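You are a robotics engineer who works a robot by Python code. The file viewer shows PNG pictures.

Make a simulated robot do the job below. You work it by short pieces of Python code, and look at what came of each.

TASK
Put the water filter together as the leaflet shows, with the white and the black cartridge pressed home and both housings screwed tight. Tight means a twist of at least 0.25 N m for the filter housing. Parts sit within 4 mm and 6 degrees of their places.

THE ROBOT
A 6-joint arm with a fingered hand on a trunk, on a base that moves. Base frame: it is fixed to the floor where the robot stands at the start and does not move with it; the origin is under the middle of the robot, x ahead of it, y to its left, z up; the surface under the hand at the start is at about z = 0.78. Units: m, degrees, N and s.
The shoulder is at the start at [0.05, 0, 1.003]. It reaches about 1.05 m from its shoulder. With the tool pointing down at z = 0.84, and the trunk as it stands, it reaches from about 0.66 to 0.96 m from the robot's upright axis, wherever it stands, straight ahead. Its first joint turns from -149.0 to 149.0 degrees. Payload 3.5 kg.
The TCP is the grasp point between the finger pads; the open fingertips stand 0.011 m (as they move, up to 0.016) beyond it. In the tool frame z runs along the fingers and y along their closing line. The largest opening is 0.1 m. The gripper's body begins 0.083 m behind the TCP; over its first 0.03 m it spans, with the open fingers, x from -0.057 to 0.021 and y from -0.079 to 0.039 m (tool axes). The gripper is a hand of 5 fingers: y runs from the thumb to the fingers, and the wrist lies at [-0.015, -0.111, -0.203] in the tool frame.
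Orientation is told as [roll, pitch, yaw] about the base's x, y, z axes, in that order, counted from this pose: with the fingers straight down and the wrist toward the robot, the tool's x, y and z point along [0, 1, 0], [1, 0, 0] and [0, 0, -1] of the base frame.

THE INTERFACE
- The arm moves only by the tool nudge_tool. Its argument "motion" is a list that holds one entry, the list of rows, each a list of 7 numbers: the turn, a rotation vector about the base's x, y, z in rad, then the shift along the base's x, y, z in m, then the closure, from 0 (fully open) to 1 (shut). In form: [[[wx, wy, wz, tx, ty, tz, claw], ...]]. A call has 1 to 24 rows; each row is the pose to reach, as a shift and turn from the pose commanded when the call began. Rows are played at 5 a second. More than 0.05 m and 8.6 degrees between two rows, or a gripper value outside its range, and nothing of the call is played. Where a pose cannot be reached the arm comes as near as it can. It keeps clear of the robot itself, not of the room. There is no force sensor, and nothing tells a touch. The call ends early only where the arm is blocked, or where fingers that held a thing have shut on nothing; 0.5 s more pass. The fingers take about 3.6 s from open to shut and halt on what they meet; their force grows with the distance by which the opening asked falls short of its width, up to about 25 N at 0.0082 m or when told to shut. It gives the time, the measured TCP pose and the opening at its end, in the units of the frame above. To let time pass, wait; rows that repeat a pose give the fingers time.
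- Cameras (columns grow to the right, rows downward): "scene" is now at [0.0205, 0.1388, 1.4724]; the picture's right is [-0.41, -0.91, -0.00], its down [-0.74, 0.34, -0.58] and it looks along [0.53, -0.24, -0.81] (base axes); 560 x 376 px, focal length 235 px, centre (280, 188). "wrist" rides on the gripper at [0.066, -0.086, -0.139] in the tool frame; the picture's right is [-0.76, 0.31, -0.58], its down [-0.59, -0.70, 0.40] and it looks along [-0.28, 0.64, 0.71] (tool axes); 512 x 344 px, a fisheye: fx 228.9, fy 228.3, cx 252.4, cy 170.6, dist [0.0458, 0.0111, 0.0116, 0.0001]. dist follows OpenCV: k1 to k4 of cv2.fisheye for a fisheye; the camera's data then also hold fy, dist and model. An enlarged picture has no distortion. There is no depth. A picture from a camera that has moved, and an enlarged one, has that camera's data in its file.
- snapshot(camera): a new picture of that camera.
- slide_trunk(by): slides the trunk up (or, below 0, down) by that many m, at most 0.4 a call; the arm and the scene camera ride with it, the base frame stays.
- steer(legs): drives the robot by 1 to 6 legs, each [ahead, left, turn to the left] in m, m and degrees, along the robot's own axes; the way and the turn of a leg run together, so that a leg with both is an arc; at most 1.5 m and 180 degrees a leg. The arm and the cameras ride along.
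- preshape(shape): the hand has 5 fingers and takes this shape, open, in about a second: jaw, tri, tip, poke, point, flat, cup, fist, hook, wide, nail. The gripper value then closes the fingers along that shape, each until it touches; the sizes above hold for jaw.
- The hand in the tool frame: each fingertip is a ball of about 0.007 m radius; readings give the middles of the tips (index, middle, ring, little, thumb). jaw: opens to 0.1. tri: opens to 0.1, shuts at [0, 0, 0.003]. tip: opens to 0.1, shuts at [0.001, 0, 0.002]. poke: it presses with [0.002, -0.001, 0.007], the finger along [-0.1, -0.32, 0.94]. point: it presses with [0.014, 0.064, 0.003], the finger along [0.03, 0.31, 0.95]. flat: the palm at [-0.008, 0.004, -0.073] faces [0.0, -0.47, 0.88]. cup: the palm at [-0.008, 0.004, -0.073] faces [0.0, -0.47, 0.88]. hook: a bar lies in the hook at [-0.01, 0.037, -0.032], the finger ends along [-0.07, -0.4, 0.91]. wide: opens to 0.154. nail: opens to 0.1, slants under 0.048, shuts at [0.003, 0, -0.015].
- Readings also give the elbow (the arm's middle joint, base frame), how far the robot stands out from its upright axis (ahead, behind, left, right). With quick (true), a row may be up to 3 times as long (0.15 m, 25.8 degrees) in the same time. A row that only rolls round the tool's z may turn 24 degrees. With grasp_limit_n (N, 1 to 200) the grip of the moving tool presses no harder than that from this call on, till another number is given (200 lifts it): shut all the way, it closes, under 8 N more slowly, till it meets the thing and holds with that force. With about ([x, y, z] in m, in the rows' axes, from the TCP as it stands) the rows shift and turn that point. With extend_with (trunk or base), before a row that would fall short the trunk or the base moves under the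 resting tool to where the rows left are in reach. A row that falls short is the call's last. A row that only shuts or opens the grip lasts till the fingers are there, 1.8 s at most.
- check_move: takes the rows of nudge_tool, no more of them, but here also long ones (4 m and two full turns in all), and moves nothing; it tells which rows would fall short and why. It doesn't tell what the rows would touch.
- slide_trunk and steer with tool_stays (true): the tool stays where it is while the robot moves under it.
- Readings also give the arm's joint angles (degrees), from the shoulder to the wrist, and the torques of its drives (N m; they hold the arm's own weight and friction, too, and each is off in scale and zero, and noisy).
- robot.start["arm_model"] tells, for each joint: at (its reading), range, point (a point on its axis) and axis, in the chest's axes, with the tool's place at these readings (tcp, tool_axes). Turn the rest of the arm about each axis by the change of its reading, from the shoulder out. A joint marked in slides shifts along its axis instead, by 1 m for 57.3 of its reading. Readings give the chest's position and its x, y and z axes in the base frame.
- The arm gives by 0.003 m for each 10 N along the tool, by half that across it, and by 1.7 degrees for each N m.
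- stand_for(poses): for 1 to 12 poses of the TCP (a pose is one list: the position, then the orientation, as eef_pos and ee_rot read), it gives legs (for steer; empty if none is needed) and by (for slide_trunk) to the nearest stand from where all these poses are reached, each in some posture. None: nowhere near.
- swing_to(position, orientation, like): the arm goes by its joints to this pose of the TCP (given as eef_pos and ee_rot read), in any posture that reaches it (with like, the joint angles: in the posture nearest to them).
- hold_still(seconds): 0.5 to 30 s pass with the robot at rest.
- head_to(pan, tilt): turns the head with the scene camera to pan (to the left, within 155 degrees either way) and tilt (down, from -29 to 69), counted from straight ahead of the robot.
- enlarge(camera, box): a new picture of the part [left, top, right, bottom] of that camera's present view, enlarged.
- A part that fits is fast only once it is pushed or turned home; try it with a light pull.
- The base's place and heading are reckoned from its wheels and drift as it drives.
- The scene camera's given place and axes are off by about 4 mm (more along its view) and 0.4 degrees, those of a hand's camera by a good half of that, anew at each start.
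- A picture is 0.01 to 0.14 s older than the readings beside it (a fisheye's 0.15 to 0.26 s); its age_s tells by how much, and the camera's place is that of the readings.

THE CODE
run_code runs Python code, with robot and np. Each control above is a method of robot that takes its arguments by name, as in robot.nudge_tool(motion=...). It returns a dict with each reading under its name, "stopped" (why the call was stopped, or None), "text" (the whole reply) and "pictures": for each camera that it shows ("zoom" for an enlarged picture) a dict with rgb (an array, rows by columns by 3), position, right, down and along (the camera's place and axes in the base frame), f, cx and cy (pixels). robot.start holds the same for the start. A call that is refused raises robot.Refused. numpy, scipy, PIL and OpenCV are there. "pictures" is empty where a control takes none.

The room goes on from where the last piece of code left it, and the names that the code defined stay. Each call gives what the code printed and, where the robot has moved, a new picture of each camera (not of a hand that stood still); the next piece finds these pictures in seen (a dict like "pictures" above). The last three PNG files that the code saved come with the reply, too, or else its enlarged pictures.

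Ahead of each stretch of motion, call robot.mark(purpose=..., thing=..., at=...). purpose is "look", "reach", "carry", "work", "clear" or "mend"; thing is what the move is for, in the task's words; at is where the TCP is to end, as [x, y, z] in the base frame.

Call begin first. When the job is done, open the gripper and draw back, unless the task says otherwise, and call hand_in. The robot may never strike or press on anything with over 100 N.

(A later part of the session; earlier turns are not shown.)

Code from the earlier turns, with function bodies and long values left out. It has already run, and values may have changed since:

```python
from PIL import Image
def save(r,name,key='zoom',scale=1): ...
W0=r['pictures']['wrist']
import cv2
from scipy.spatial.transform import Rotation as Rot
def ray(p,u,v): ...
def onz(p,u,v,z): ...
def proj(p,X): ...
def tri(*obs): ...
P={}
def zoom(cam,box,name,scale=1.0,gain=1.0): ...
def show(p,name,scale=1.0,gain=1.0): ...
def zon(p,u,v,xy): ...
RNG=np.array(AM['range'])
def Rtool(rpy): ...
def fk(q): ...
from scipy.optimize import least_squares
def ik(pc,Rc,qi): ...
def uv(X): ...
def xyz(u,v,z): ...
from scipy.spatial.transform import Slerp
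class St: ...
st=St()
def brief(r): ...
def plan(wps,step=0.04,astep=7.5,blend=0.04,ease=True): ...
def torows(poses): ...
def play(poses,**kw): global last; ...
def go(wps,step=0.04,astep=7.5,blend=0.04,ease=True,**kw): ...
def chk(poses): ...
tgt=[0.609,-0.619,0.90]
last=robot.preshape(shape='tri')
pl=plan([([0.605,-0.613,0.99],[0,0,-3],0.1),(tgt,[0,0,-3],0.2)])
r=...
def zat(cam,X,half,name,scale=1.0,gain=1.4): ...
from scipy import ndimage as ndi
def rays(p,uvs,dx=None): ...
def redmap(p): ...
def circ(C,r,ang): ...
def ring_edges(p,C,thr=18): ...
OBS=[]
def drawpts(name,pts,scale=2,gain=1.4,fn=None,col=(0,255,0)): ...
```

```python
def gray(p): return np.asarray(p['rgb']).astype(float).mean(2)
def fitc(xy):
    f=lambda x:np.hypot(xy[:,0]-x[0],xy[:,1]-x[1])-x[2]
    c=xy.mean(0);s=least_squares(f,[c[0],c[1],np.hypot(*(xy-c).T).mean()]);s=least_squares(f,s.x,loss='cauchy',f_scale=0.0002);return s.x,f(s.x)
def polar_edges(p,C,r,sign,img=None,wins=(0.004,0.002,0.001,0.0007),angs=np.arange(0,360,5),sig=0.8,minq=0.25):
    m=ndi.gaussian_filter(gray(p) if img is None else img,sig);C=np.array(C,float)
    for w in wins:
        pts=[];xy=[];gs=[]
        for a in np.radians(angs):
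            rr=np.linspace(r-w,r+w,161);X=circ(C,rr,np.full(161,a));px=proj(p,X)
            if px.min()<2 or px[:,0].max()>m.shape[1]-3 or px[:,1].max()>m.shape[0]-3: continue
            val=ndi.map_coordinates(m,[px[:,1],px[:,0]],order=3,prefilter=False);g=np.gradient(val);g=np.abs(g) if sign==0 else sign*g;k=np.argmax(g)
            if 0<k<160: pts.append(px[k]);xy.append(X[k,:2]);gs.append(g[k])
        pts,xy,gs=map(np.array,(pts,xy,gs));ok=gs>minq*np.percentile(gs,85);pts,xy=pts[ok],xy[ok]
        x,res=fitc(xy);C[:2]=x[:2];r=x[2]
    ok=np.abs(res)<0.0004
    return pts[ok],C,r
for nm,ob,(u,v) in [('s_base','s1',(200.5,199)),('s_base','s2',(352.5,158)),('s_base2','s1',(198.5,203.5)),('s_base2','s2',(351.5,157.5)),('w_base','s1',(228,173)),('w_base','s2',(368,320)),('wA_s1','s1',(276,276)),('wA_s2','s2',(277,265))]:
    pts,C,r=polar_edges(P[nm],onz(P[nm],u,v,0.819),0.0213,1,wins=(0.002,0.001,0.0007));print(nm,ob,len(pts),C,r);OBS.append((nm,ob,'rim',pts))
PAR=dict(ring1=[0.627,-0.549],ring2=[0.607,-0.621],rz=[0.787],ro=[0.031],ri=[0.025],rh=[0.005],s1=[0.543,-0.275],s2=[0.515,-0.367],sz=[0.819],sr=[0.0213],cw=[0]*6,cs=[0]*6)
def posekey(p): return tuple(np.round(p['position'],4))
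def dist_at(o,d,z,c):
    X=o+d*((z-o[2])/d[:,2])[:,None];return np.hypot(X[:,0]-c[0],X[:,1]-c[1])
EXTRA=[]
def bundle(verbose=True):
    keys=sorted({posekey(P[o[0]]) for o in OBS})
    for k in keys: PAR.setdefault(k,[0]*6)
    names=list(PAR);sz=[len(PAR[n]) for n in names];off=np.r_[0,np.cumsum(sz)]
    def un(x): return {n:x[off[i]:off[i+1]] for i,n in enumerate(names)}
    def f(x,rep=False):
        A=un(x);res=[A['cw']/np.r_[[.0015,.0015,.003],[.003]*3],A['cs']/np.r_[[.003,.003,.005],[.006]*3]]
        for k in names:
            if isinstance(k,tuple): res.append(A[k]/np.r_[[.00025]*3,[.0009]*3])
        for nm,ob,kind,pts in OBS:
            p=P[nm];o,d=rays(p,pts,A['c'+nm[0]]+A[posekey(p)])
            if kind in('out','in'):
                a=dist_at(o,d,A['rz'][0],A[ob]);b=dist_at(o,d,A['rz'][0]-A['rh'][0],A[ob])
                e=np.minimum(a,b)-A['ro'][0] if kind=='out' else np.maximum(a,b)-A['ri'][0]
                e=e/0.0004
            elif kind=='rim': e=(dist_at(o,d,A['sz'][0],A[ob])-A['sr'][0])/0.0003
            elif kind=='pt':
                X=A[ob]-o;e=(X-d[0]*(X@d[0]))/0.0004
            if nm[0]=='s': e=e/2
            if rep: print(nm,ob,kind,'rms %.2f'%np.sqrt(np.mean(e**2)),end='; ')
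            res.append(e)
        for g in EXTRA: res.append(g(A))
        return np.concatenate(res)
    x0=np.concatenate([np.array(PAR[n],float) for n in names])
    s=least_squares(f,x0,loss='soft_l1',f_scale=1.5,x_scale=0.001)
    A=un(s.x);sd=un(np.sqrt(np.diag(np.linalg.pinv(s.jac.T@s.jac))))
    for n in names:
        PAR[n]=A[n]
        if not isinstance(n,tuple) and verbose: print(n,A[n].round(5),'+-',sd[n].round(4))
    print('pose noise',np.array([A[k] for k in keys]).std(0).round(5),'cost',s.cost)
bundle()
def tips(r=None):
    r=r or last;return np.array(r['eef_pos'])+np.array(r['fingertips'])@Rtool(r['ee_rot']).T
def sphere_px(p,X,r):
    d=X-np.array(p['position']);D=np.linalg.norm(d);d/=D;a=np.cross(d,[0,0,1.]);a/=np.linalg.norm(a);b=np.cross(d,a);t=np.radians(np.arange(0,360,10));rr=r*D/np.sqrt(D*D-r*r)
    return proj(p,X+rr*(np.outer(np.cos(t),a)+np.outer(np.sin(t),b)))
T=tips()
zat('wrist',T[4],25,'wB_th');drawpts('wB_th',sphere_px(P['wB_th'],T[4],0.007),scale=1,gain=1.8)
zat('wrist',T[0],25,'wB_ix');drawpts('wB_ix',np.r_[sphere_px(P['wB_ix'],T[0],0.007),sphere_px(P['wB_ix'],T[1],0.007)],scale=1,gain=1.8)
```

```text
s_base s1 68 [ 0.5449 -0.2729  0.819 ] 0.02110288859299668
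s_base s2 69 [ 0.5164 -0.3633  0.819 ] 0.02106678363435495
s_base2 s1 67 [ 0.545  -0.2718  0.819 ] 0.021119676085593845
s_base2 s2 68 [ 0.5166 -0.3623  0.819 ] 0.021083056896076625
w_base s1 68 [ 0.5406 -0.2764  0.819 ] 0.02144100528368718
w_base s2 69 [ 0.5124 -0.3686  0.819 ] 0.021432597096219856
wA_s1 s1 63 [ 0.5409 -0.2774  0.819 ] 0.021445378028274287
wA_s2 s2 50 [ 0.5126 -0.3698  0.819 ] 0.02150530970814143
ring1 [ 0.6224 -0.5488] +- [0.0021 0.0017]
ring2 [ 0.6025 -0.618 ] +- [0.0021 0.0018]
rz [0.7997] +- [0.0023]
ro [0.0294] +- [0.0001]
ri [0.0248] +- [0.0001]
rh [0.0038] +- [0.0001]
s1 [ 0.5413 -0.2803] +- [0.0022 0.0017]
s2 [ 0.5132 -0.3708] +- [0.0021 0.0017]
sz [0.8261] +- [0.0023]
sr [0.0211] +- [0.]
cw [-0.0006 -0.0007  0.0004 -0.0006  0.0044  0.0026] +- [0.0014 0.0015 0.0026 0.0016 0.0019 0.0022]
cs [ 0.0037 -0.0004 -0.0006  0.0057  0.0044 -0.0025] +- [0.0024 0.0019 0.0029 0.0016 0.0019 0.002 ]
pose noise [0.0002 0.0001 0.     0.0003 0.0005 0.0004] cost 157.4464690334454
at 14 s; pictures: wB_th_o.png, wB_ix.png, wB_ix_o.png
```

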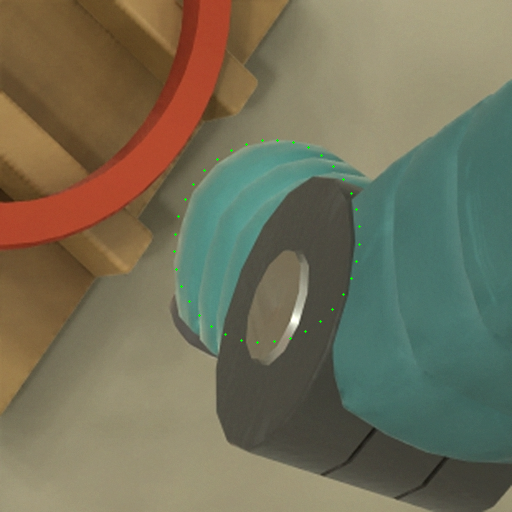

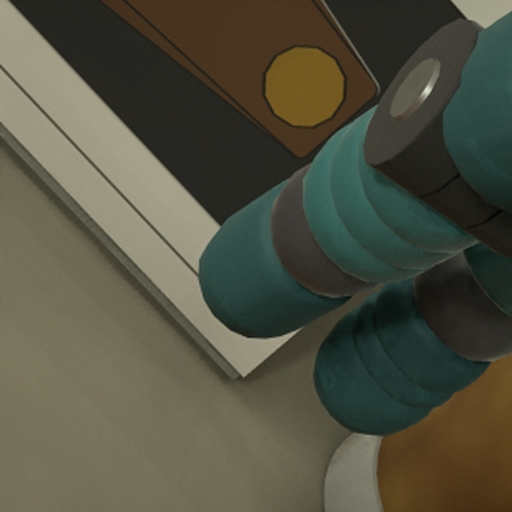

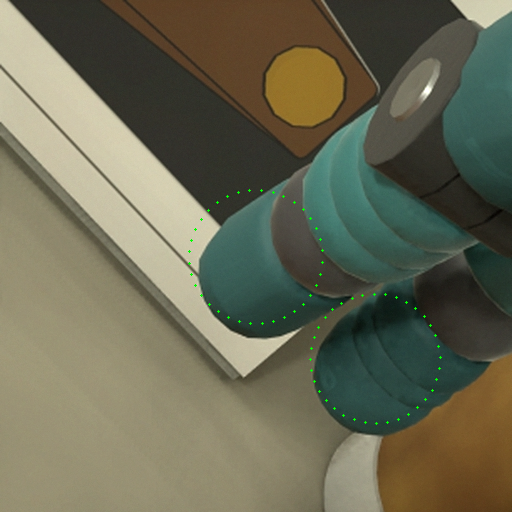

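```python
def ball_edges(nm,c,angs,r0,r1):
    a=np.asarray(P[nm]['rgb']).astype(float);m=ndi.gaussian_filter((a[...,1]+a[...,2]-2*a[...,0])/(a.sum(2)+10),0.8);out=[]
    for t in np.radians(angs):
        rr=np.linspace(r0,r1,200);px=np.c_[c[0]+rr*np.cos(t),c[1]+rr*np.sin(t)]
        v=ndi.map_coordinates(m,[px[:,1],px[:,0]],order=1);out.append(px[np.argmin(np.gradient(ndi.gaussian_filter1d(v,3)))])
    return np.array(out)
BALLS=[('wB_ix',T[0],ball_edges('wB_ix',(262,274),range(75,226,10),45,80),0),('wB_ix',T[1],ball_edges('wB_ix',(376,373),range(70,216,10),45,80),0),('wB_th',T[4],ball_edges('wB_th',(268,243),range(160,266,7),70,125),1)]
PAR['rb']=[0.0065,0.007]
def gb(A):
    res=[(A['rb']-0.007)/0.0005]
    for nm,X,pts,k in BALLS:
        o,d=rays(P[nm],pts,A['cw']);res.append((np.linalg.norm(np.cross(X-o,d),axis=1)-A['rb'][k])/0.0006)
    return np.concatenate(res)
EXTRA[:]=[gb];bundle();print((gb(PAR)*0.6).round(2))
drawpts('wB_ix',np.r_[BALLS[0][2],BALLS[1][2]],1,1.8);drawpts('wB_th',BALLS[2][2],1,1.8)
```

```text
ring1 [ 0.6213 -0.5468] +- [0.0007 0.0005]
ring2 [ 0.6015 -0.6161] +- [0.0007 0.0005]
rz [0.8016] +- [0.0011]
ro [0.0294] +- [0.0001]
ri [0.0248] +- [0.0001]
rh [0.0038] +- [0.0001]
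s1 [ 0.5396 -0.2786] +- [0.001  0.0006]
s2 [ 0.5117 -0.3691] +- [0.0008 0.0005]
sz [0.828] +- [0.0011]
sr [0.021] +- [0.]
cw [-0.001  -0.0017 -0.0022  0.0003  0.0033  0.0008] +- [0.0004 0.0004 0.001  0.0016 0.0017 0.002 ]
cs [ 0.0046 -0.0003 -0.0032  0.0057  0.003  -0.004 ] +- [0.0021 0.0016 0.002  0.0015 0.0018 0.0019]
rb [0.0066 0.0079] +- [0.0003 0.0003]
pose noise [0.0002 0.0001 0.     0.0004 0.0004 0.0004] cost 175.31927863812385
[-0.49  1.07  0.22  0.13  0.09 -0.43 -0.08 -0.17 -0.18 -0.21 -0.21 -0.27 -0.22 -0.25 -0.15 -0.34 -0.39 -0.31  0.11  0.18  0.02  0.    0.09  0.13  0.05  0.14
  0.17  0.19  0.26  0.19  0.23  0.19  0.18 -0.01 -0.25 -0.43  2.04 -0.52 -0.09 -0.11  0.01  2.61  2.53  0.03  0.06 -0.01  0.02 -0.44 -0.13]
at 14 s; pictures: wB_ix_o.png, wB_th_o.png
```

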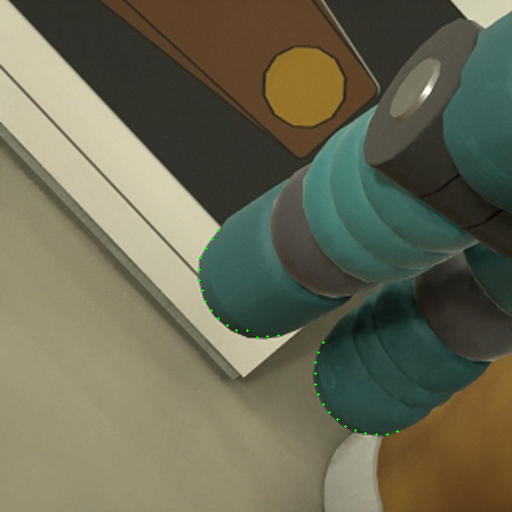

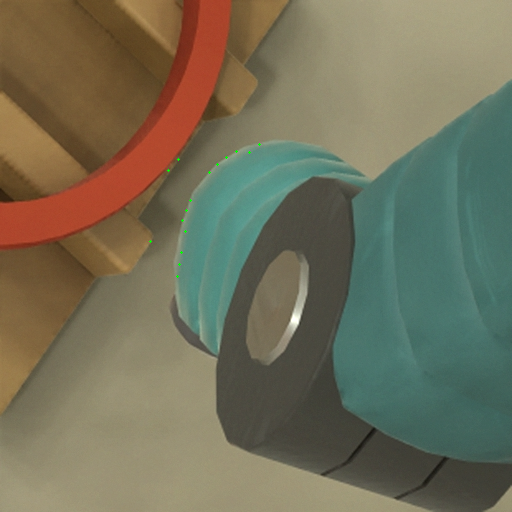

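```python
def cp(p,cam=None):
    if isinstance(p,str): cam=p[0];p=P[p]
    dx=np.array(PAR['c'+cam]);Rc=np.c_[p['right'],p['down'],p['along']];u_,_,vt=np.linalg.svd(Rc);Rc=u_@vt
    q=dict(p);q['position']=np.array(p['position'])+Rc@dx[:3];Rc=Rc@Rot.from_rotvec(dx[3:]).as_matrix();q['right'],q['down'],q['along']=Rc.T;return q
for n,x in dict(spout=tri((cp('s_ring'),695/2,268/2),(cp('w_ring'),92,351),(cp('s_ring2'),642/2,366/2)),top=tri((cp('s_ring'),590/2,122/2),(cp(W0,'w'),148,221)),foot=tri((cp('s_base'),860/2,195/2),(cp(W0,'w'),122,230.5)),needle=tri((cp('s_blk'),635/2,228/2),(cp(W0,'w'),167,132)),black=tri((cp('s_blk'),251/2,268/2),(cp(W0,'w'),154.5,86))).items(): print(n,x,uv(x[0]))
Rg=Rtool([0,0,-3]);g=np.r_[PAR['ring2'],0.8015]-Rg@np.array([0,-0.0003,0])
print('cam',uv(g+Rg@[0.07,-0.095,-0.149]),'wrist',uv(g+Rg@[-0.015,-0.111,-0.203]))
robot.mark(purpose='reach',thing='sealing ring',at=g.tolist())
pl=plan([(g+[0,0,0.05],Rg,None),(g,Rg,0.22)],step=0.025)
if chk(pl): play(pl)
print(last['fingertips'])
zat('wrist',np.r_[PAR['ring2'],0.80],60,'wC_r2',1.5);zat('wrist',np.r_[PAR['ring1'],0.80],55,'wC_r1',1);zat('scene',[0.56,-0.56,0.89],35,'s_c',2)
```

```text
spout (array([ 0.507 , -0.5001,  0.9296]), [0.0008609611498757865, 0.00037275624949434345, 0.0008385326045862502]) [ 0.6282 -0.3355  0.9296]
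top (array([ 0.5138, -0.4645,  0.9773]), [0.0040932450393097505, 0.004093245039309802]) [ 0.6246 -0.2994  0.9773]
foot (array([ 0.5236, -0.4418,  0.8263]), [4.634992126340016e-05, 4.634992126344779e-05]) [ 0.6276 -0.2749  0.8263]
needle (array([ 0.6642, -0.4113,  0.9296]), [0.0005167781509451231, 0.0005167781509452421]) [ 0.7537 -0.2058  0.9296]
black (array([ 0.7533, -0.3286,  0.901 ]), [0.00040322570693605635, 0.00040322570693615426]) [ 0.8156 -0.1012  0.901 ]
cam [ 0.6433 -0.3739  0.9505] wrist [ 0.6475 -0.4603  1.0045]
n 6 ok True min [ 54.4  75.5   0.   17.   32.4 -61.1 -66.7] max [ 54.8  82.    0.   17.7  34.8 -55.9 -62.1]
t 15.3 pos [0.602, -0.6167, 0.8025] rot [-0.1, 0.0, -3.1] w 0.0739 stopped None
 q [54.7, 75.6, 0.0, 17.7, 34.6, -55.8, -66.6] tau [0.54, 22.47, -0.06, -7.83, 0.6, 0.74, 0.12]  meas-cmd mm [ 0.2 -0.6  1. ] deg [-0.1  0.  -0.1]
[[0.0086, 0.0463, 0.0024], [-0.0088, 0.0464, 0.0042], [-0.0236, -0.017, -0.041], [-0.0335, -0.0159, -0.0493], [0.0006, -0.0471, 0.0033]]
at 15 s; pictures: scene, wrist, wC_r2.png, wC_r1.png, s_c.png
```

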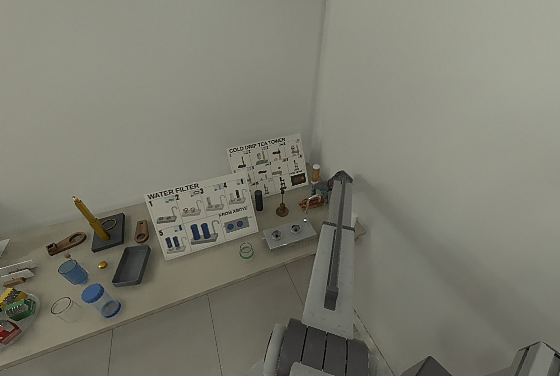

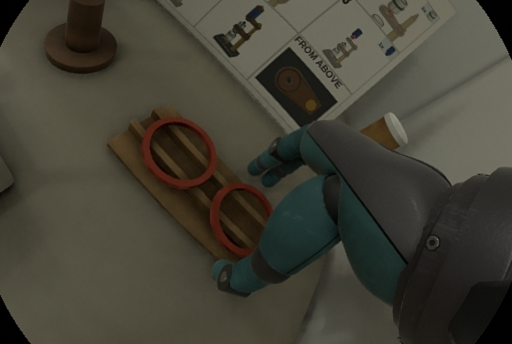

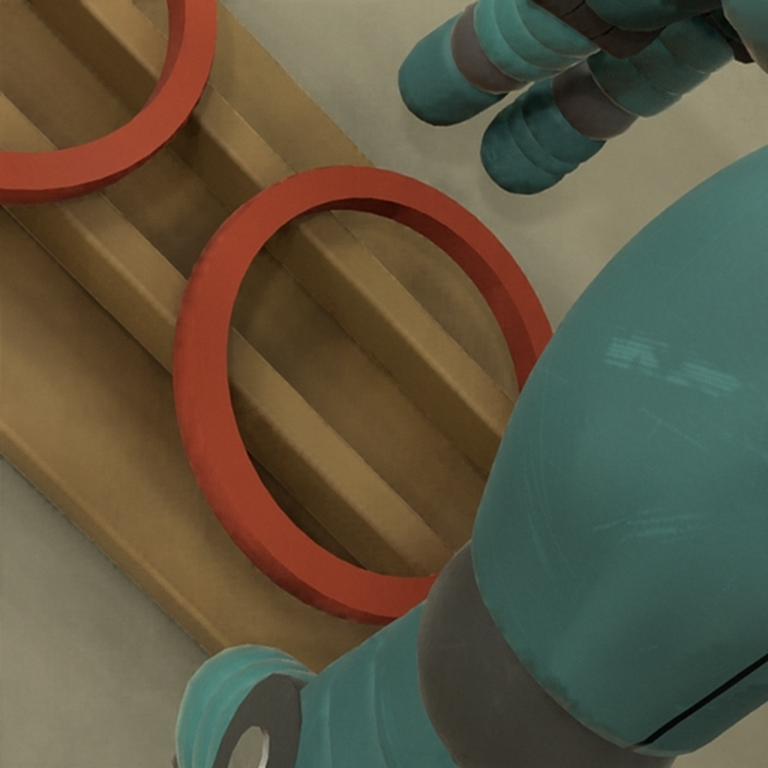

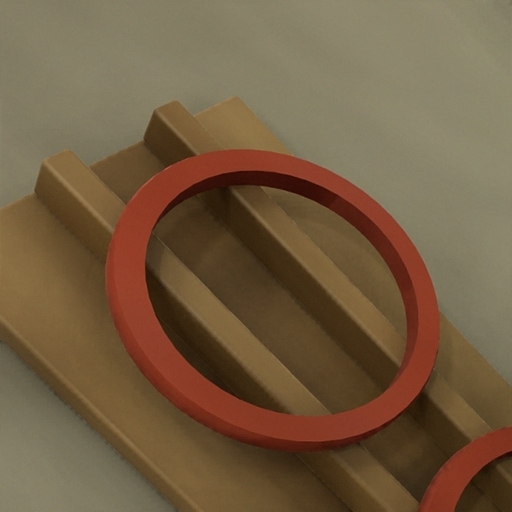

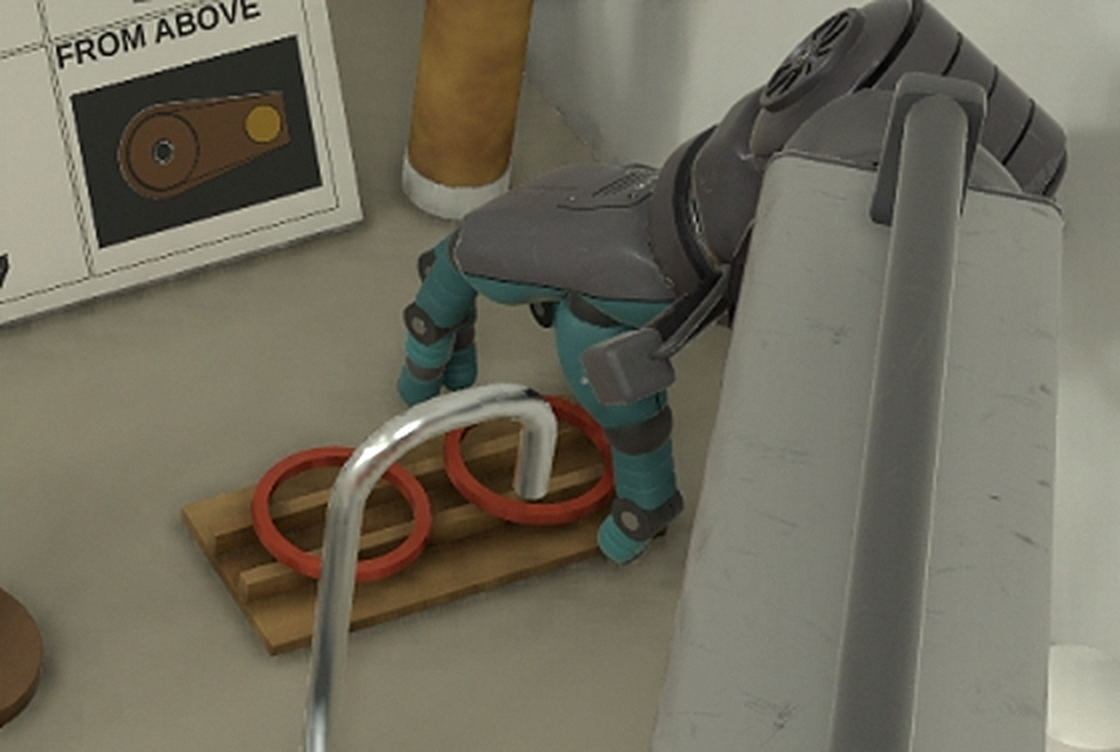

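```python
for nm,ob in [('wC_r2','ring2'),('wC_r1','ring1')]:
    o,i=ring_edges(cp(nm),np.r_[PAR[ob],0.80]);OBS.append((nm,ob,'out',o));OBS.append((nm,ob,'in',i))
bundle(); print(tips(), tips()[[0,1,4],:2]-PAR['ring2'])
p=cp('wC_r1');zr=PAR['rz'][0]-0.004
print('ring1 uv',uv(np.r_[PAR['ring1'],0]))
for u,v in [(45,160),(70,151),(155,109),(178,101)]: print(uv(onz(p,u,v,zr)))
print(zon(p,35,190,onz(p,45,160,zr)[:2]))
```

```text
ring1 [ 0.623  -0.5477] +- [0.0007 0.0005]
ring2 [ 0.603  -0.6176] +- [0.0007 0.0005]
rz [0.7979] +- [0.0011]
ro [0.0297] +- [0.0001]
ri [0.025] +- [0.0001]
rh [0.004] +- [0.0001]
s1 [ 0.5407 -0.2772] +- [0.001  0.0006]
s2 [ 0.5125 -0.3684] +- [0.0008 0.0005]
sz [0.8246] +- [0.0011]
sr [0.0212] +- [0.]
cw [-0.0013 -0.0016 -0.0021  0.0007  0.0047  0.0015] +- [0.0004 0.0004 0.001  0.0015 0.0015 0.0019]
cs [ 0.0029  0.0012 -0.0094  0.0056  0.003  -0.0037] +- [0.002  0.0016 0.0021 0.0015 0.0017 0.0018]
rb [0.0066 0.008 ] +- [0.0003 0.0003]
pose noise [0.0002 0.0003 0.0006 0.0007 0.0007 0.0006] cost 224.88134192957094
[[ 0.6487 -0.6106  0.8001]
 [ 0.6479 -0.628   0.7983]
 [ 0.5838 -0.6393  0.8435]
 [ 0.5843 -0.6492  0.8519]
 [ 0.555  -0.6136  0.7992]] [[ 0.0457  0.007 ]
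 [ 0.0449 -0.0104]
 [-0.048   0.004 ]]
ring1 uv [ 0.7529 -0.3482  0.    ]
[ 0.7362 -0.3079  0.7939]
[ 0.7408 -0.3082  0.7939]
[ 0.7597 -0.3075  0.7939]
[ 0.7649 -0.3079  0.7939]
[ 0.6184 -0.5042  0.7846]
at 15 s; pictures: none, as the robot has not moved
```

```python
def posecorr(nm):
    p=P[nm];Rc=np.c_[p['right'],p['down'],p['along']];d=np.array(PAR[posekey(p)]);return (Rc@d[:3]*1000).round(2),np.degrees(Rc@d[3:]).round(3)
for nm in ['w_ring','wA_r','wB_r','wC_r1','s_ring','s_ring2']: print(nm,posecorr(nm))
def ringfit(p,o,i,C0,free=True):
    def f(x):
        R=Rot.from_rotvec([x[3],x[4],0]).as_matrix() if free else np.eye(3);res=[]
        for pts,kind in((o,0),(i,1)):
            oo,d=rays(p,pts);oo=R.T@(oo-x[:3]);d=d@R
            a=dist_at(oo,d,0.002,[0,0]);b=dist_at(oo,d,-0.002,[0,0])
            res.append(np.minimum(a,b)-PAR['ro'][0] if kind==0 else np.maximum(a,b)-PAR['ri'][0])
        return np.r_[np.concatenate(res)*1000,x[3:]*0.1]
    s=least_squares(f,np.r_[C0,0,0]);s=least_squares(f,s.x,loss='cauchy',f_scale=0.1);return s.x[:3],np.degrees(s.x[3:]),np.median(np.abs(s.fun))
for nm in ['w_ring','wA_r','wB_r','wC_r1','wC_r2']:
    for ob in('ring1','ring2'):
        oi=[o[3] for o in OBS if o[0]==nm and o[1]==ob]
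        if oi: print(nm,ob,ringfit(cp(nm),*oi,np.r_[PAR[ob],.796]),ringfit(cp(nm),*oi,np.r_[PAR[ob],.796],False)[0])
```

```text
w_ring (array([-0.12, -0.19,  0.02]), array([-0.023,  0.021, -0.002]))
wA_r (array([-0.14,  0.28, -0.18]), array([ 0.064,  0.056, -0.017]))
wB_r (array([ 0.86, -0.58, -1.19]), array([-0.051,  0.006,  0.022]))
wC_r1 (array([0.42, 0.46, 0.71]), array([ 0.013, -0.116, -0.019]))
s_ring (array([ 0.03, -0.09, -0.03]), array([0.001, 0.008, 0.009]))
s_ring2 (array([-0.06,  0.09,  0.04]), array([-0.01 , -0.01 , -0.008]))
w_ring ring1 (array([ 0.6227, -0.547 ,  0.7976]), array([0.4914, 0.1864]), np.float64(0.07488452822986685)) [ 0.6231 -0.5472  0.7966]
w_ring ring2 (array([ 0.603 , -0.6169,  0.7967]), array([0.4237, 0.1189]), np.float64(0.07552992308461522)) [ 0.6034 -0.6173  0.7957]
wA_r ring1 (array([ 0.623 , -0.5481,  0.798 ]), array([0.4101, 0.3368]), np.float64(0.0829219395671911)) [ 0.6235 -0.5484  0.7967]
wA_r ring2 (array([ 0.6032, -0.6179,  0.7974]), array([0.2112, 0.5256]), np.float64(0.0756740568507077)) [ 0.6035 -0.6182  0.7966]
wB_r ring1 (array([ 0.6218, -0.547 ,  0.7983]), array([0.3399, 0.4148]), np.float64(0.07873946742942631)) [ 0.622  -0.547   0.7977]
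wB_r ring2 (array([ 0.6019, -0.6166,  0.7979]), array([0.6136, 0.5036]), np.float64(0.07728741565653403)) [ 0.602  -0.6168  0.7971]
wC_r1 ring1 (array([ 0.6219, -0.5482,  0.7957]), array([-0.057 ,  0.8656]), np.float64(0.0711954973166961)) [ 0.6223 -0.5482  0.795 ]
wC_r2 ring2 (array([ 0.602 , -0.6178,  0.7957]), array([0.2472, 0.8314]), np.float64(0.08449605427018891)) [ 0.6025 -0.6181  0.7947]
at 15 s; pictures: none, as the robot has not moved
```

```python
import inspect
PN=np.r_[[.0006]*3,[.0014]*3]
def bundle(verbose=True):
    keys=sorted({posekey(P[o[0]]) for o in OBS})
    for k in keys: PAR.setdefault(k,[0]*6)
    names=list(PAR);sz=[len(PAR[n]) for n in names];off=np.r_[0,np.cumsum(sz)]
    def un(x): return {n:x[off[i]:off[i+1]] for i,n in enumerate(names)}
    def f(x):
        A=un(x);res=[A['cw']/np.r_[[.0015,.0015,.003],[.003]*3],A['cs']/np.r_[[.003,.003,.006],[.006]*3]]
        for k in names:
            if isinstance(k,tuple): res.append(A[k]/PN)
        for nm,ob,kind,pts in OBS:
            p=P[nm];o,d=rays(p,pts,A['c'+nm[0]]+A[posekey(p)])
            if kind in('out','in'):
                a=dist_at(o,d,A['rz'][0],A[ob]);b=dist_at(o,d,A['rz'][0]-A['rh'][0],A[ob])
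                e=np.minimum(a,b)-A['ro'][0] if kind=='out' else np.maximum(a,b)-A['ri'][0]
                e=e/0.0005
            elif kind=='rim': e=(dist_at(o,d,A['sz'][0],A[ob])-A['sr'][0])/0.0004
            elif kind=='pt':
                X=A[ob]-o;e=(X-d[0]*(X@d[0]))/0.0004
            if nm[0]=='s': e=e/2
            res.append(e)
        for g_ in EXTRA: res.append(g_(A))
        return np.concatenate(res)
    x0=np.concatenate([np.array(PAR[n],float) for n in names])
    s=least_squares(f,x0,loss='soft_l1',f_scale=1.5,x_scale=0.001)
    A=un(s.x);sd=un(np.sqrt(np.diag(np.linalg.pinv(s.jac.T@s.jac))))
    for n in names:
        PAR[n]=A[n]
        if not isinstance(n,tuple) and verbose: print(n,A[n].round(5),'+-',sd[n].round(4))
    print('pose noise',np.array([A[k] for k in keys]).std(0).round(5),'cost',s.cost)
bundle()
g=st.p+[0.001,-0.0012,-0.0045]
robot.mark(purpose='reach',thing='sealing ring',at=g.tolist())
r=play([(g,st.R,0.28),(g,st.R,0.34),(g,st.R,0.55)],grasp_limit_n=8)
print(r['text'])
zat('wrist',np.r_[PAR['ring2'],0.80],60,'wD_r2',1.5)
def intool(X,r=None):
    r=r or last;return (np.array(X)-np.array(r['eef_pos']))@Rtool(r['ee_rot'])
def heldring(nm):
    p=cp(nm);C=np.array(last['eef_pos'])-[0,0,0.003];o,i=ring_edges(p,C);c,t,e=ringfit(p,o,i,C);o,i=ring_edges(p,c);c,t,e=ringfit(p,o,i,c);print('ring',c,'tilt',t,'n',len(o),'err',round(e,3),'in tool',intool(c));return c,t
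heldring('wD_r2')
```

```text
ring1 [ 0.6226 -0.5476] +- [0.001  0.0006]
ring2 [ 0.6027 -0.6173] +- [0.0009 0.0007]
rz [0.7989] +- [0.0015]
ro [0.0296] +- [0.0001]
ri [0.025] +- [0.0001]
rh [0.0039] +- [0.0001]
s1 [ 0.5402 -0.2777] +- [0.0011 0.0008]
s2 [ 0.5121 -0.3688] +- [0.0009 0.0007]
sz [0.8254] +- [0.0015]
sr [0.0212] +- [0.0001]
cw [-0.0012 -0.0015 -0.0021  0.0014  0.0043  0.0007] +- [0.0005 0.0005 0.001  0.0019 0.0019 0.0021]
cs [ 0.0038  0.0011 -0.0075  0.0058  0.0026 -0.0044] +- [0.0024 0.002  0.0031 0.0019 0.0021 0.0022]
rb [0.0066 0.0079] +- [0.0003 0.0003]
pose noise [0.0003 0.0005 0.0006 0.0006 0.0006 0.0006] cost 153.15622061070178
t 17.6 pos [0.6046, -0.6184, 0.7979] rot [-0.2, 0.0, -3.1] w 0.0483 stopped None
 q [54.7, 75.3, 0.0, 17.9, 34.7, -55.6, -66.7] tau [0.81, 22.32, 0.19, -7.65, 0.65, 0.69, 0.11]  meas-cmd mm [ 1.8 -1.1  0.9] deg [-0.2  0.  -0.1]
clock: 17.6
eef_pos: [0.6046, -0.6184, 0.7979]
ee_rot: [-0.2, 0.0, -3.1]
gripper_width: 0.0483
shape: tri
fingertips: [[0.0092, 0.0281, 0.0042], [-0.0089, 0.0346, 0.0042], [-0.0229, -0.0197, -0.0472], [-0.0316, -0.0175, -0.0576], [-0.0005, -0.0337, 0.0028]]
joint angles: [54.7, 75.3, 0.0, 17.9, 34.7, -55.6, -66.7]
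joint torques: [0.81, 22.32, 0.19, -7.65, 0.65, 0.69, 0.11]
elbow: [0.4362, -0.5475, 1.0251]
joints allow a turn about the tool's z of: [110.0, -10.0]
trunk travel left (down, up): [-0.698, 0.012]
robot x, y, heading: [-0.0001, -0.0, -0.1]
stands out: [0.667, 0.31, 0.31, 0.681]
chest position: [-0.0021, -0.0014, 1.2014]
chest axes: [[1.0, 0.0, 0.0009], [0.0, 1.0, 0.0007], [-0.0009, -0.0007, 1.0]]
head pan, tilt: [-37.9, 42.0]
ring [ 0.6104 -0.62    0.7865] tilt [-8.3229  7.1296] n 52 err 0.167 in tool [-0.0012  0.0059  0.0114]
at 18 s; pictures: scene, wrist, wD_r2.png
```

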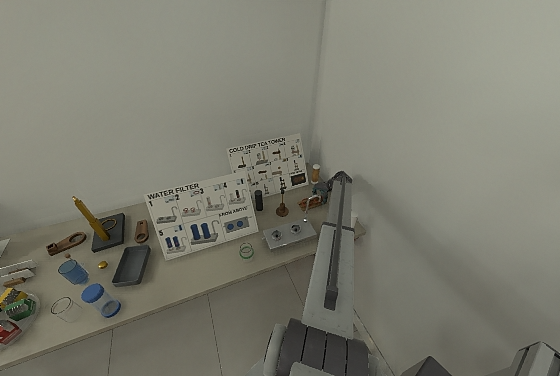

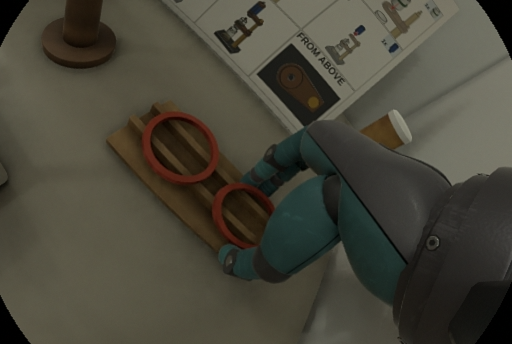

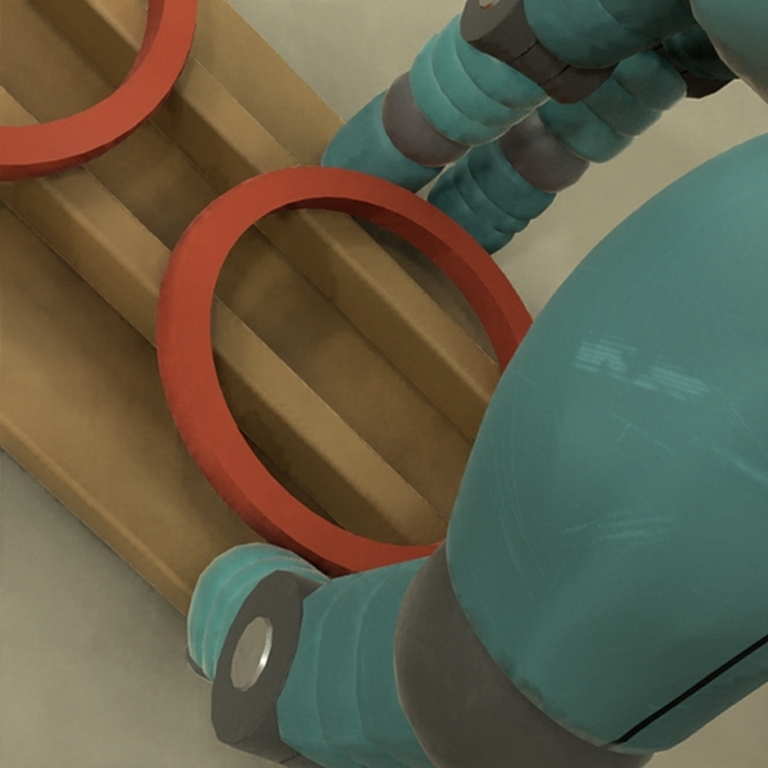

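```python
def ortho(p,C,half=0.05,n=800,gain=1.6,circs=(),fn='ortho.png',R=None):
    R=np.eye(3) if R is None else R
    t=np.linspace(half,-half,n);XX,YY=np.meshgrid(t,t,indexing='ij')
    px=proj(p,np.array(C)+np.c_[XX.ravel(),YY.ravel(),0*XX.ravel()]@R.T).astype(np.float32).reshape(n,n,2)
    a=np.clip(np.asarray(p['rgb']).astype(float)*gain,0,255).astype(np.uint8)
    im=cv2.remap(a,px[...,0],px[...,1],cv2.INTER_CUBIC);k=(n-1)/2/half
    for c,r in circs: cv2.circle(im,(int(((n-1)/2-(c[1]-C[1])*k)*16),int(((n-1)/2-(c[0]-C[0])*k)*16)),int(r*k*16),(0,255,0),1,cv2.LINE_AA,4)
    Image.fromarray(im).save(fn);return im
T=tips();C=np.array([0.6035,-0.618,0.796])
cs=[(C,0.0297),(C,0.025),(T[0],0.0066),(T[1],0.0066),(T[4],0.008)]
ortho(cp('wD_r2'),C,circs=cs)
zat('scene',C,14,'s_d',2)
ortho(cp('s_d'),C,circs=cs,fn='o2.png')
```

```text
at 18 s; pictures: ortho.png, s_d.png, o2.png
```

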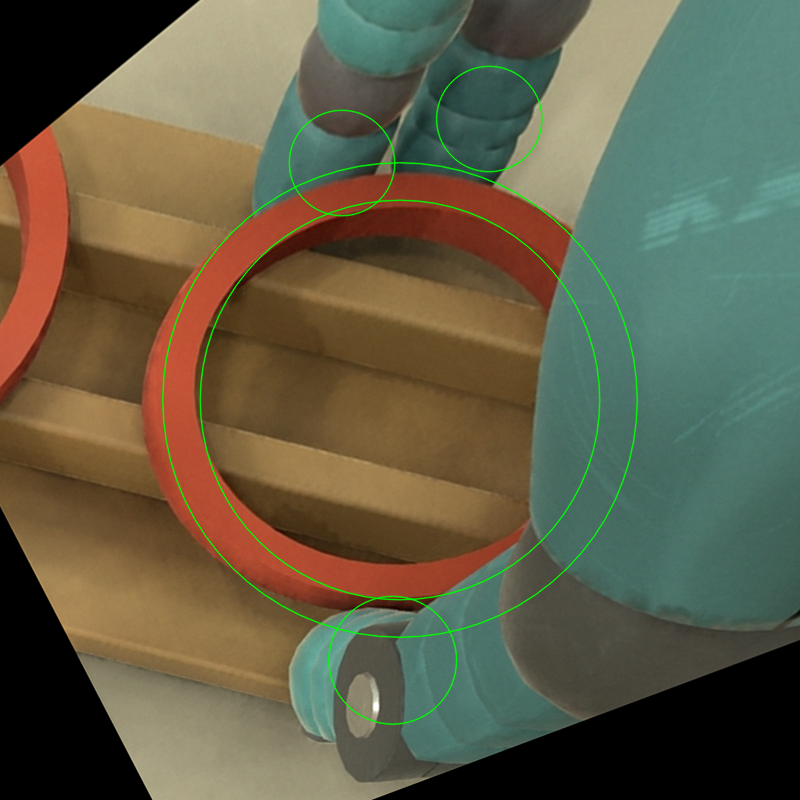

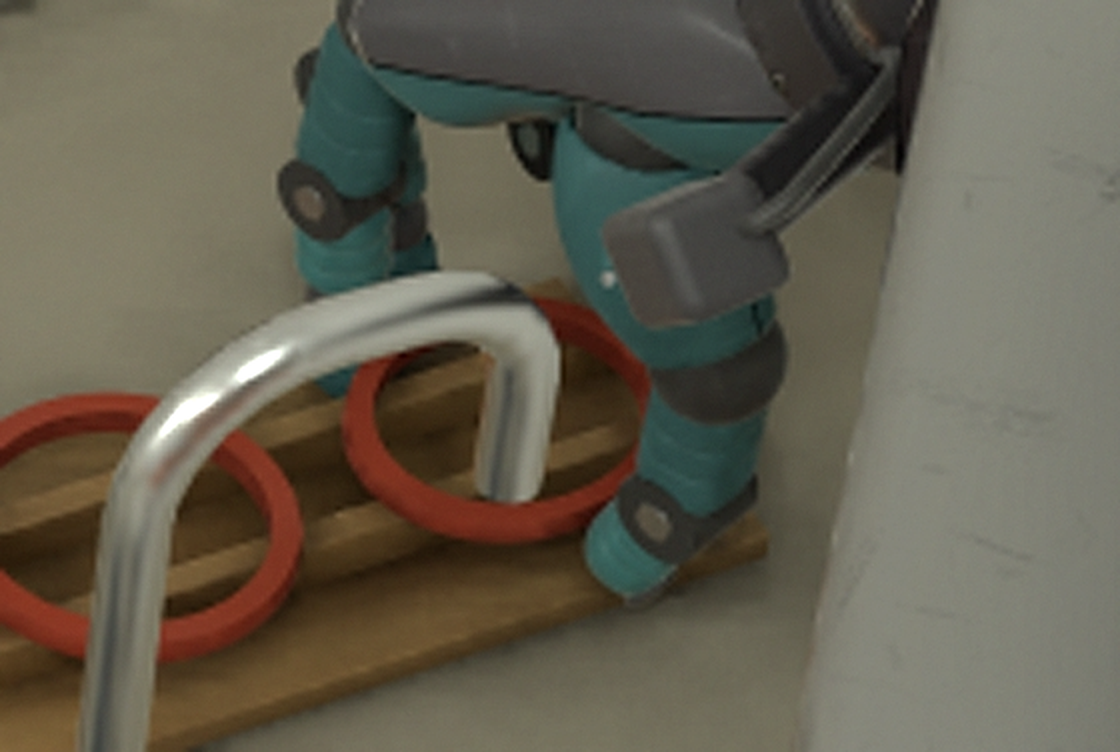

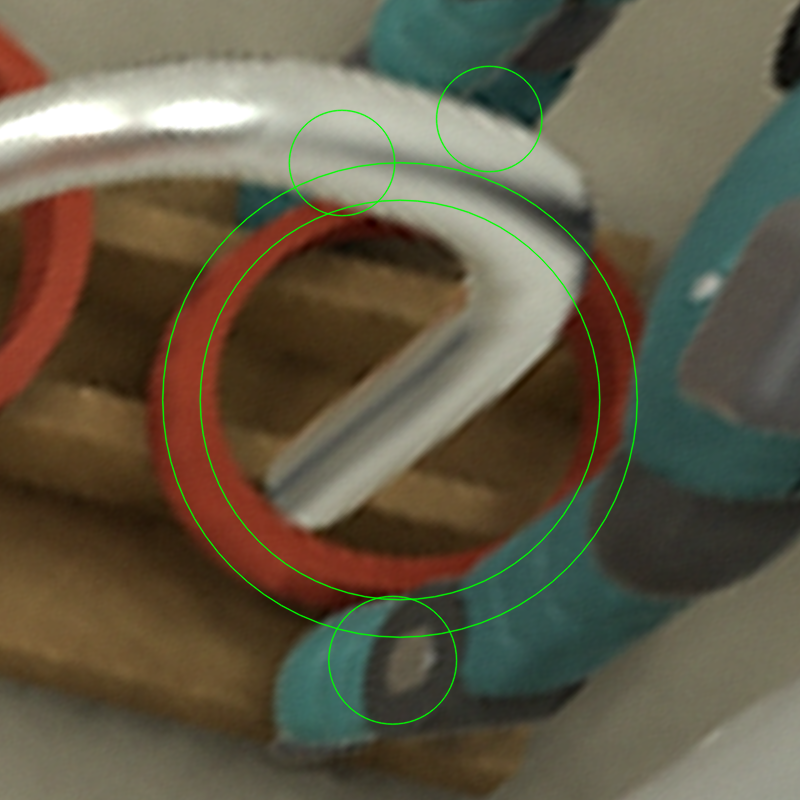

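```python
r=play([(st.p,st.R,0.55)],grasp_limit_n=1.5)
print(r['fingertips'])
zat('wrist',np.r_[PAR['ring2'],0.80],60,'wD_r2',1.5)
heldring('wD_r2')
T=tips();cs=[(C,0.0297),(C,0.025),(T[0],0.0066),(T[1],0.0066),(T[4],0.008)]
ortho(cp('wD_r2'),C+[0,0,0.002],circs=cs);
```

```text
t 18.3 pos [0.6047, -0.6183, 0.7976] rot [-0.2, 0.0, -3.1] w 0.052 stopped None
 q [54.7, 75.3, 0.0, 17.9, 34.8, -55.5, -66.7] tau [0.88, 22.91, 0.16, -7.46, 0.39, 0.6, 0.15]  meas-cmd mm [ 1.9 -1.   0.6] deg [-0.2  0.  -0.1]
[[0.0083, 0.0313, 0.0045], [-0.0089, 0.0346, 0.0042], [-0.0231, -0.0188, -0.0523], [-0.0318, -0.0174, -0.0584], [-0.0002, -0.0353, 0.0037]]
ring [ 0.6033 -0.6157  0.7982] tilt [-1.301   3.1731] n 47 err 0.128 in tool [ 0.0025 -0.0015 -0.0007]
at 18 s; pictures: scene, wrist, wD_r2.png, ortho.png
```

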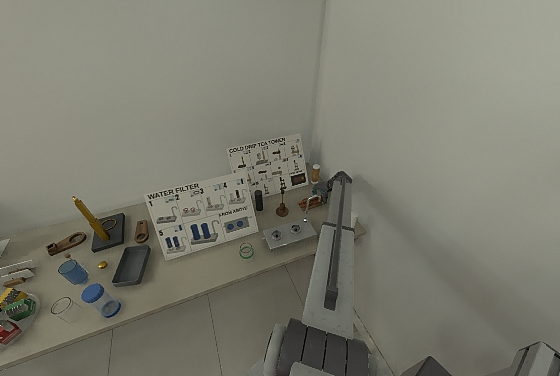

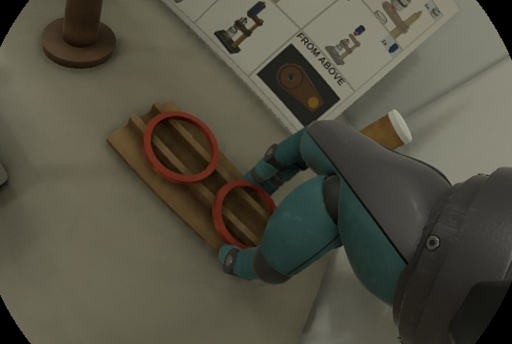

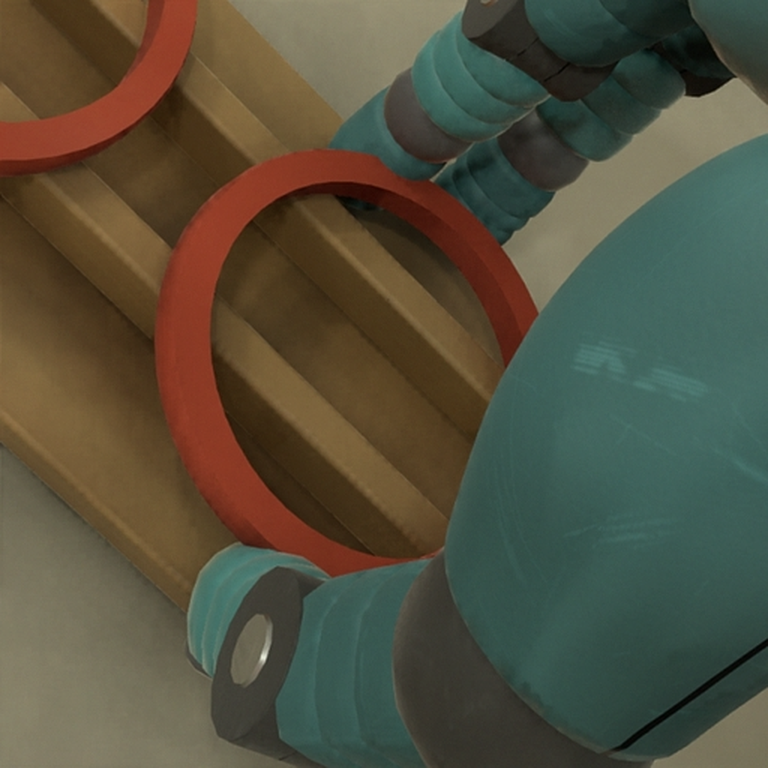

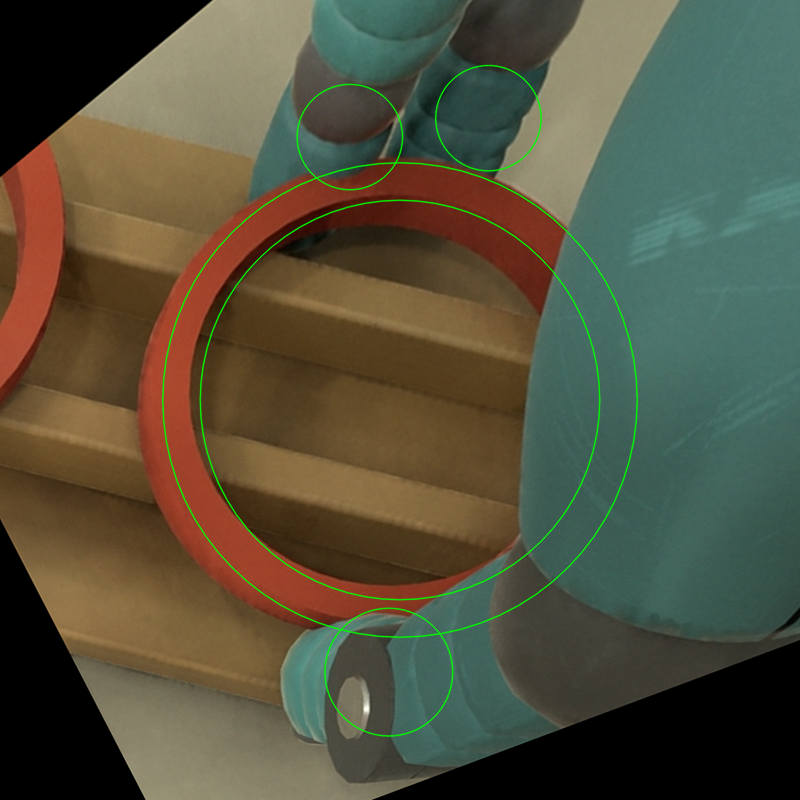

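```python
S1c=np.r_[PAR['s1'],PAR['sz']];S2c=np.r_[PAR['s2'],PAR['sz']]
Rp=Rtool([0,0,8]);off=np.array([0.0015,-0.0005,0.001])
hov=S1c+[0,0,0.016]-Rp@off
robot.mark(purpose='carry',thing='sealing ring',at=(hov-[0,0,0.027]).tolist())
p0=st.p.copy()
pl=[(p0+[0,0,0.008],st.R,st.c)]+plan([(p0+[0,0,0.12],None,None),([0.60,-0.59,1.02],None,None),([0.565,-0.43,1.03],None,None),([hov[0],hov[1]-0.01,0.99],Rp,None),(hov+[0,0,0.06],None,None),(hov,None,None)],step=0.035)
if chk(pl): play(pl)
print(last['fingertips'])
zat('wrist',S1c+[0,0,0.008],60,'wE_s1',1.5);heldring('wE_s1')
zat('wrist',S2c,35,'wE_s2',1);zat('scene',S1c,20,'s_e',2)
```

```text
n 22 ok True min [ 38.8  72.4   0.    1.1  27.3 -68.6 -66.5] max [ 54.8  92.7   0.   17.8  34.7 -50.6 -49.6]
t 23.1 pos [0.5423, -0.2785, 0.8426] rot [0.3, -0.1, 7.8] w 0.0421 stopped None
 q [38.8, 72.5, 0.0, 2.2, 34.6, -50.7, -63.7] tau [0.69, 15.94, -0.3, -9.51, 0.53, 0.71, 0.16]  meas-cmd mm [1.4 0.6 0.2] deg [ 0.3 -0.1 -0.2]
[[0.0074, 0.0278, 0.0049], [-0.0089, 0.0265, 0.0036], [-0.023, -0.0172, -0.0432], [-0.0327, -0.0168, -0.0502], [-0.0002, -0.0311, 0.0032]]
ring [ 0.5506 -0.2807  0.8319] tilt [-5.1645 13.0666] n 52 err 0.166 in tool [-0.0034  0.0079  0.0107]
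at 23 s; pictures: scene, wrist, wE_s1.png, wE_s2.png, s_e.png
```

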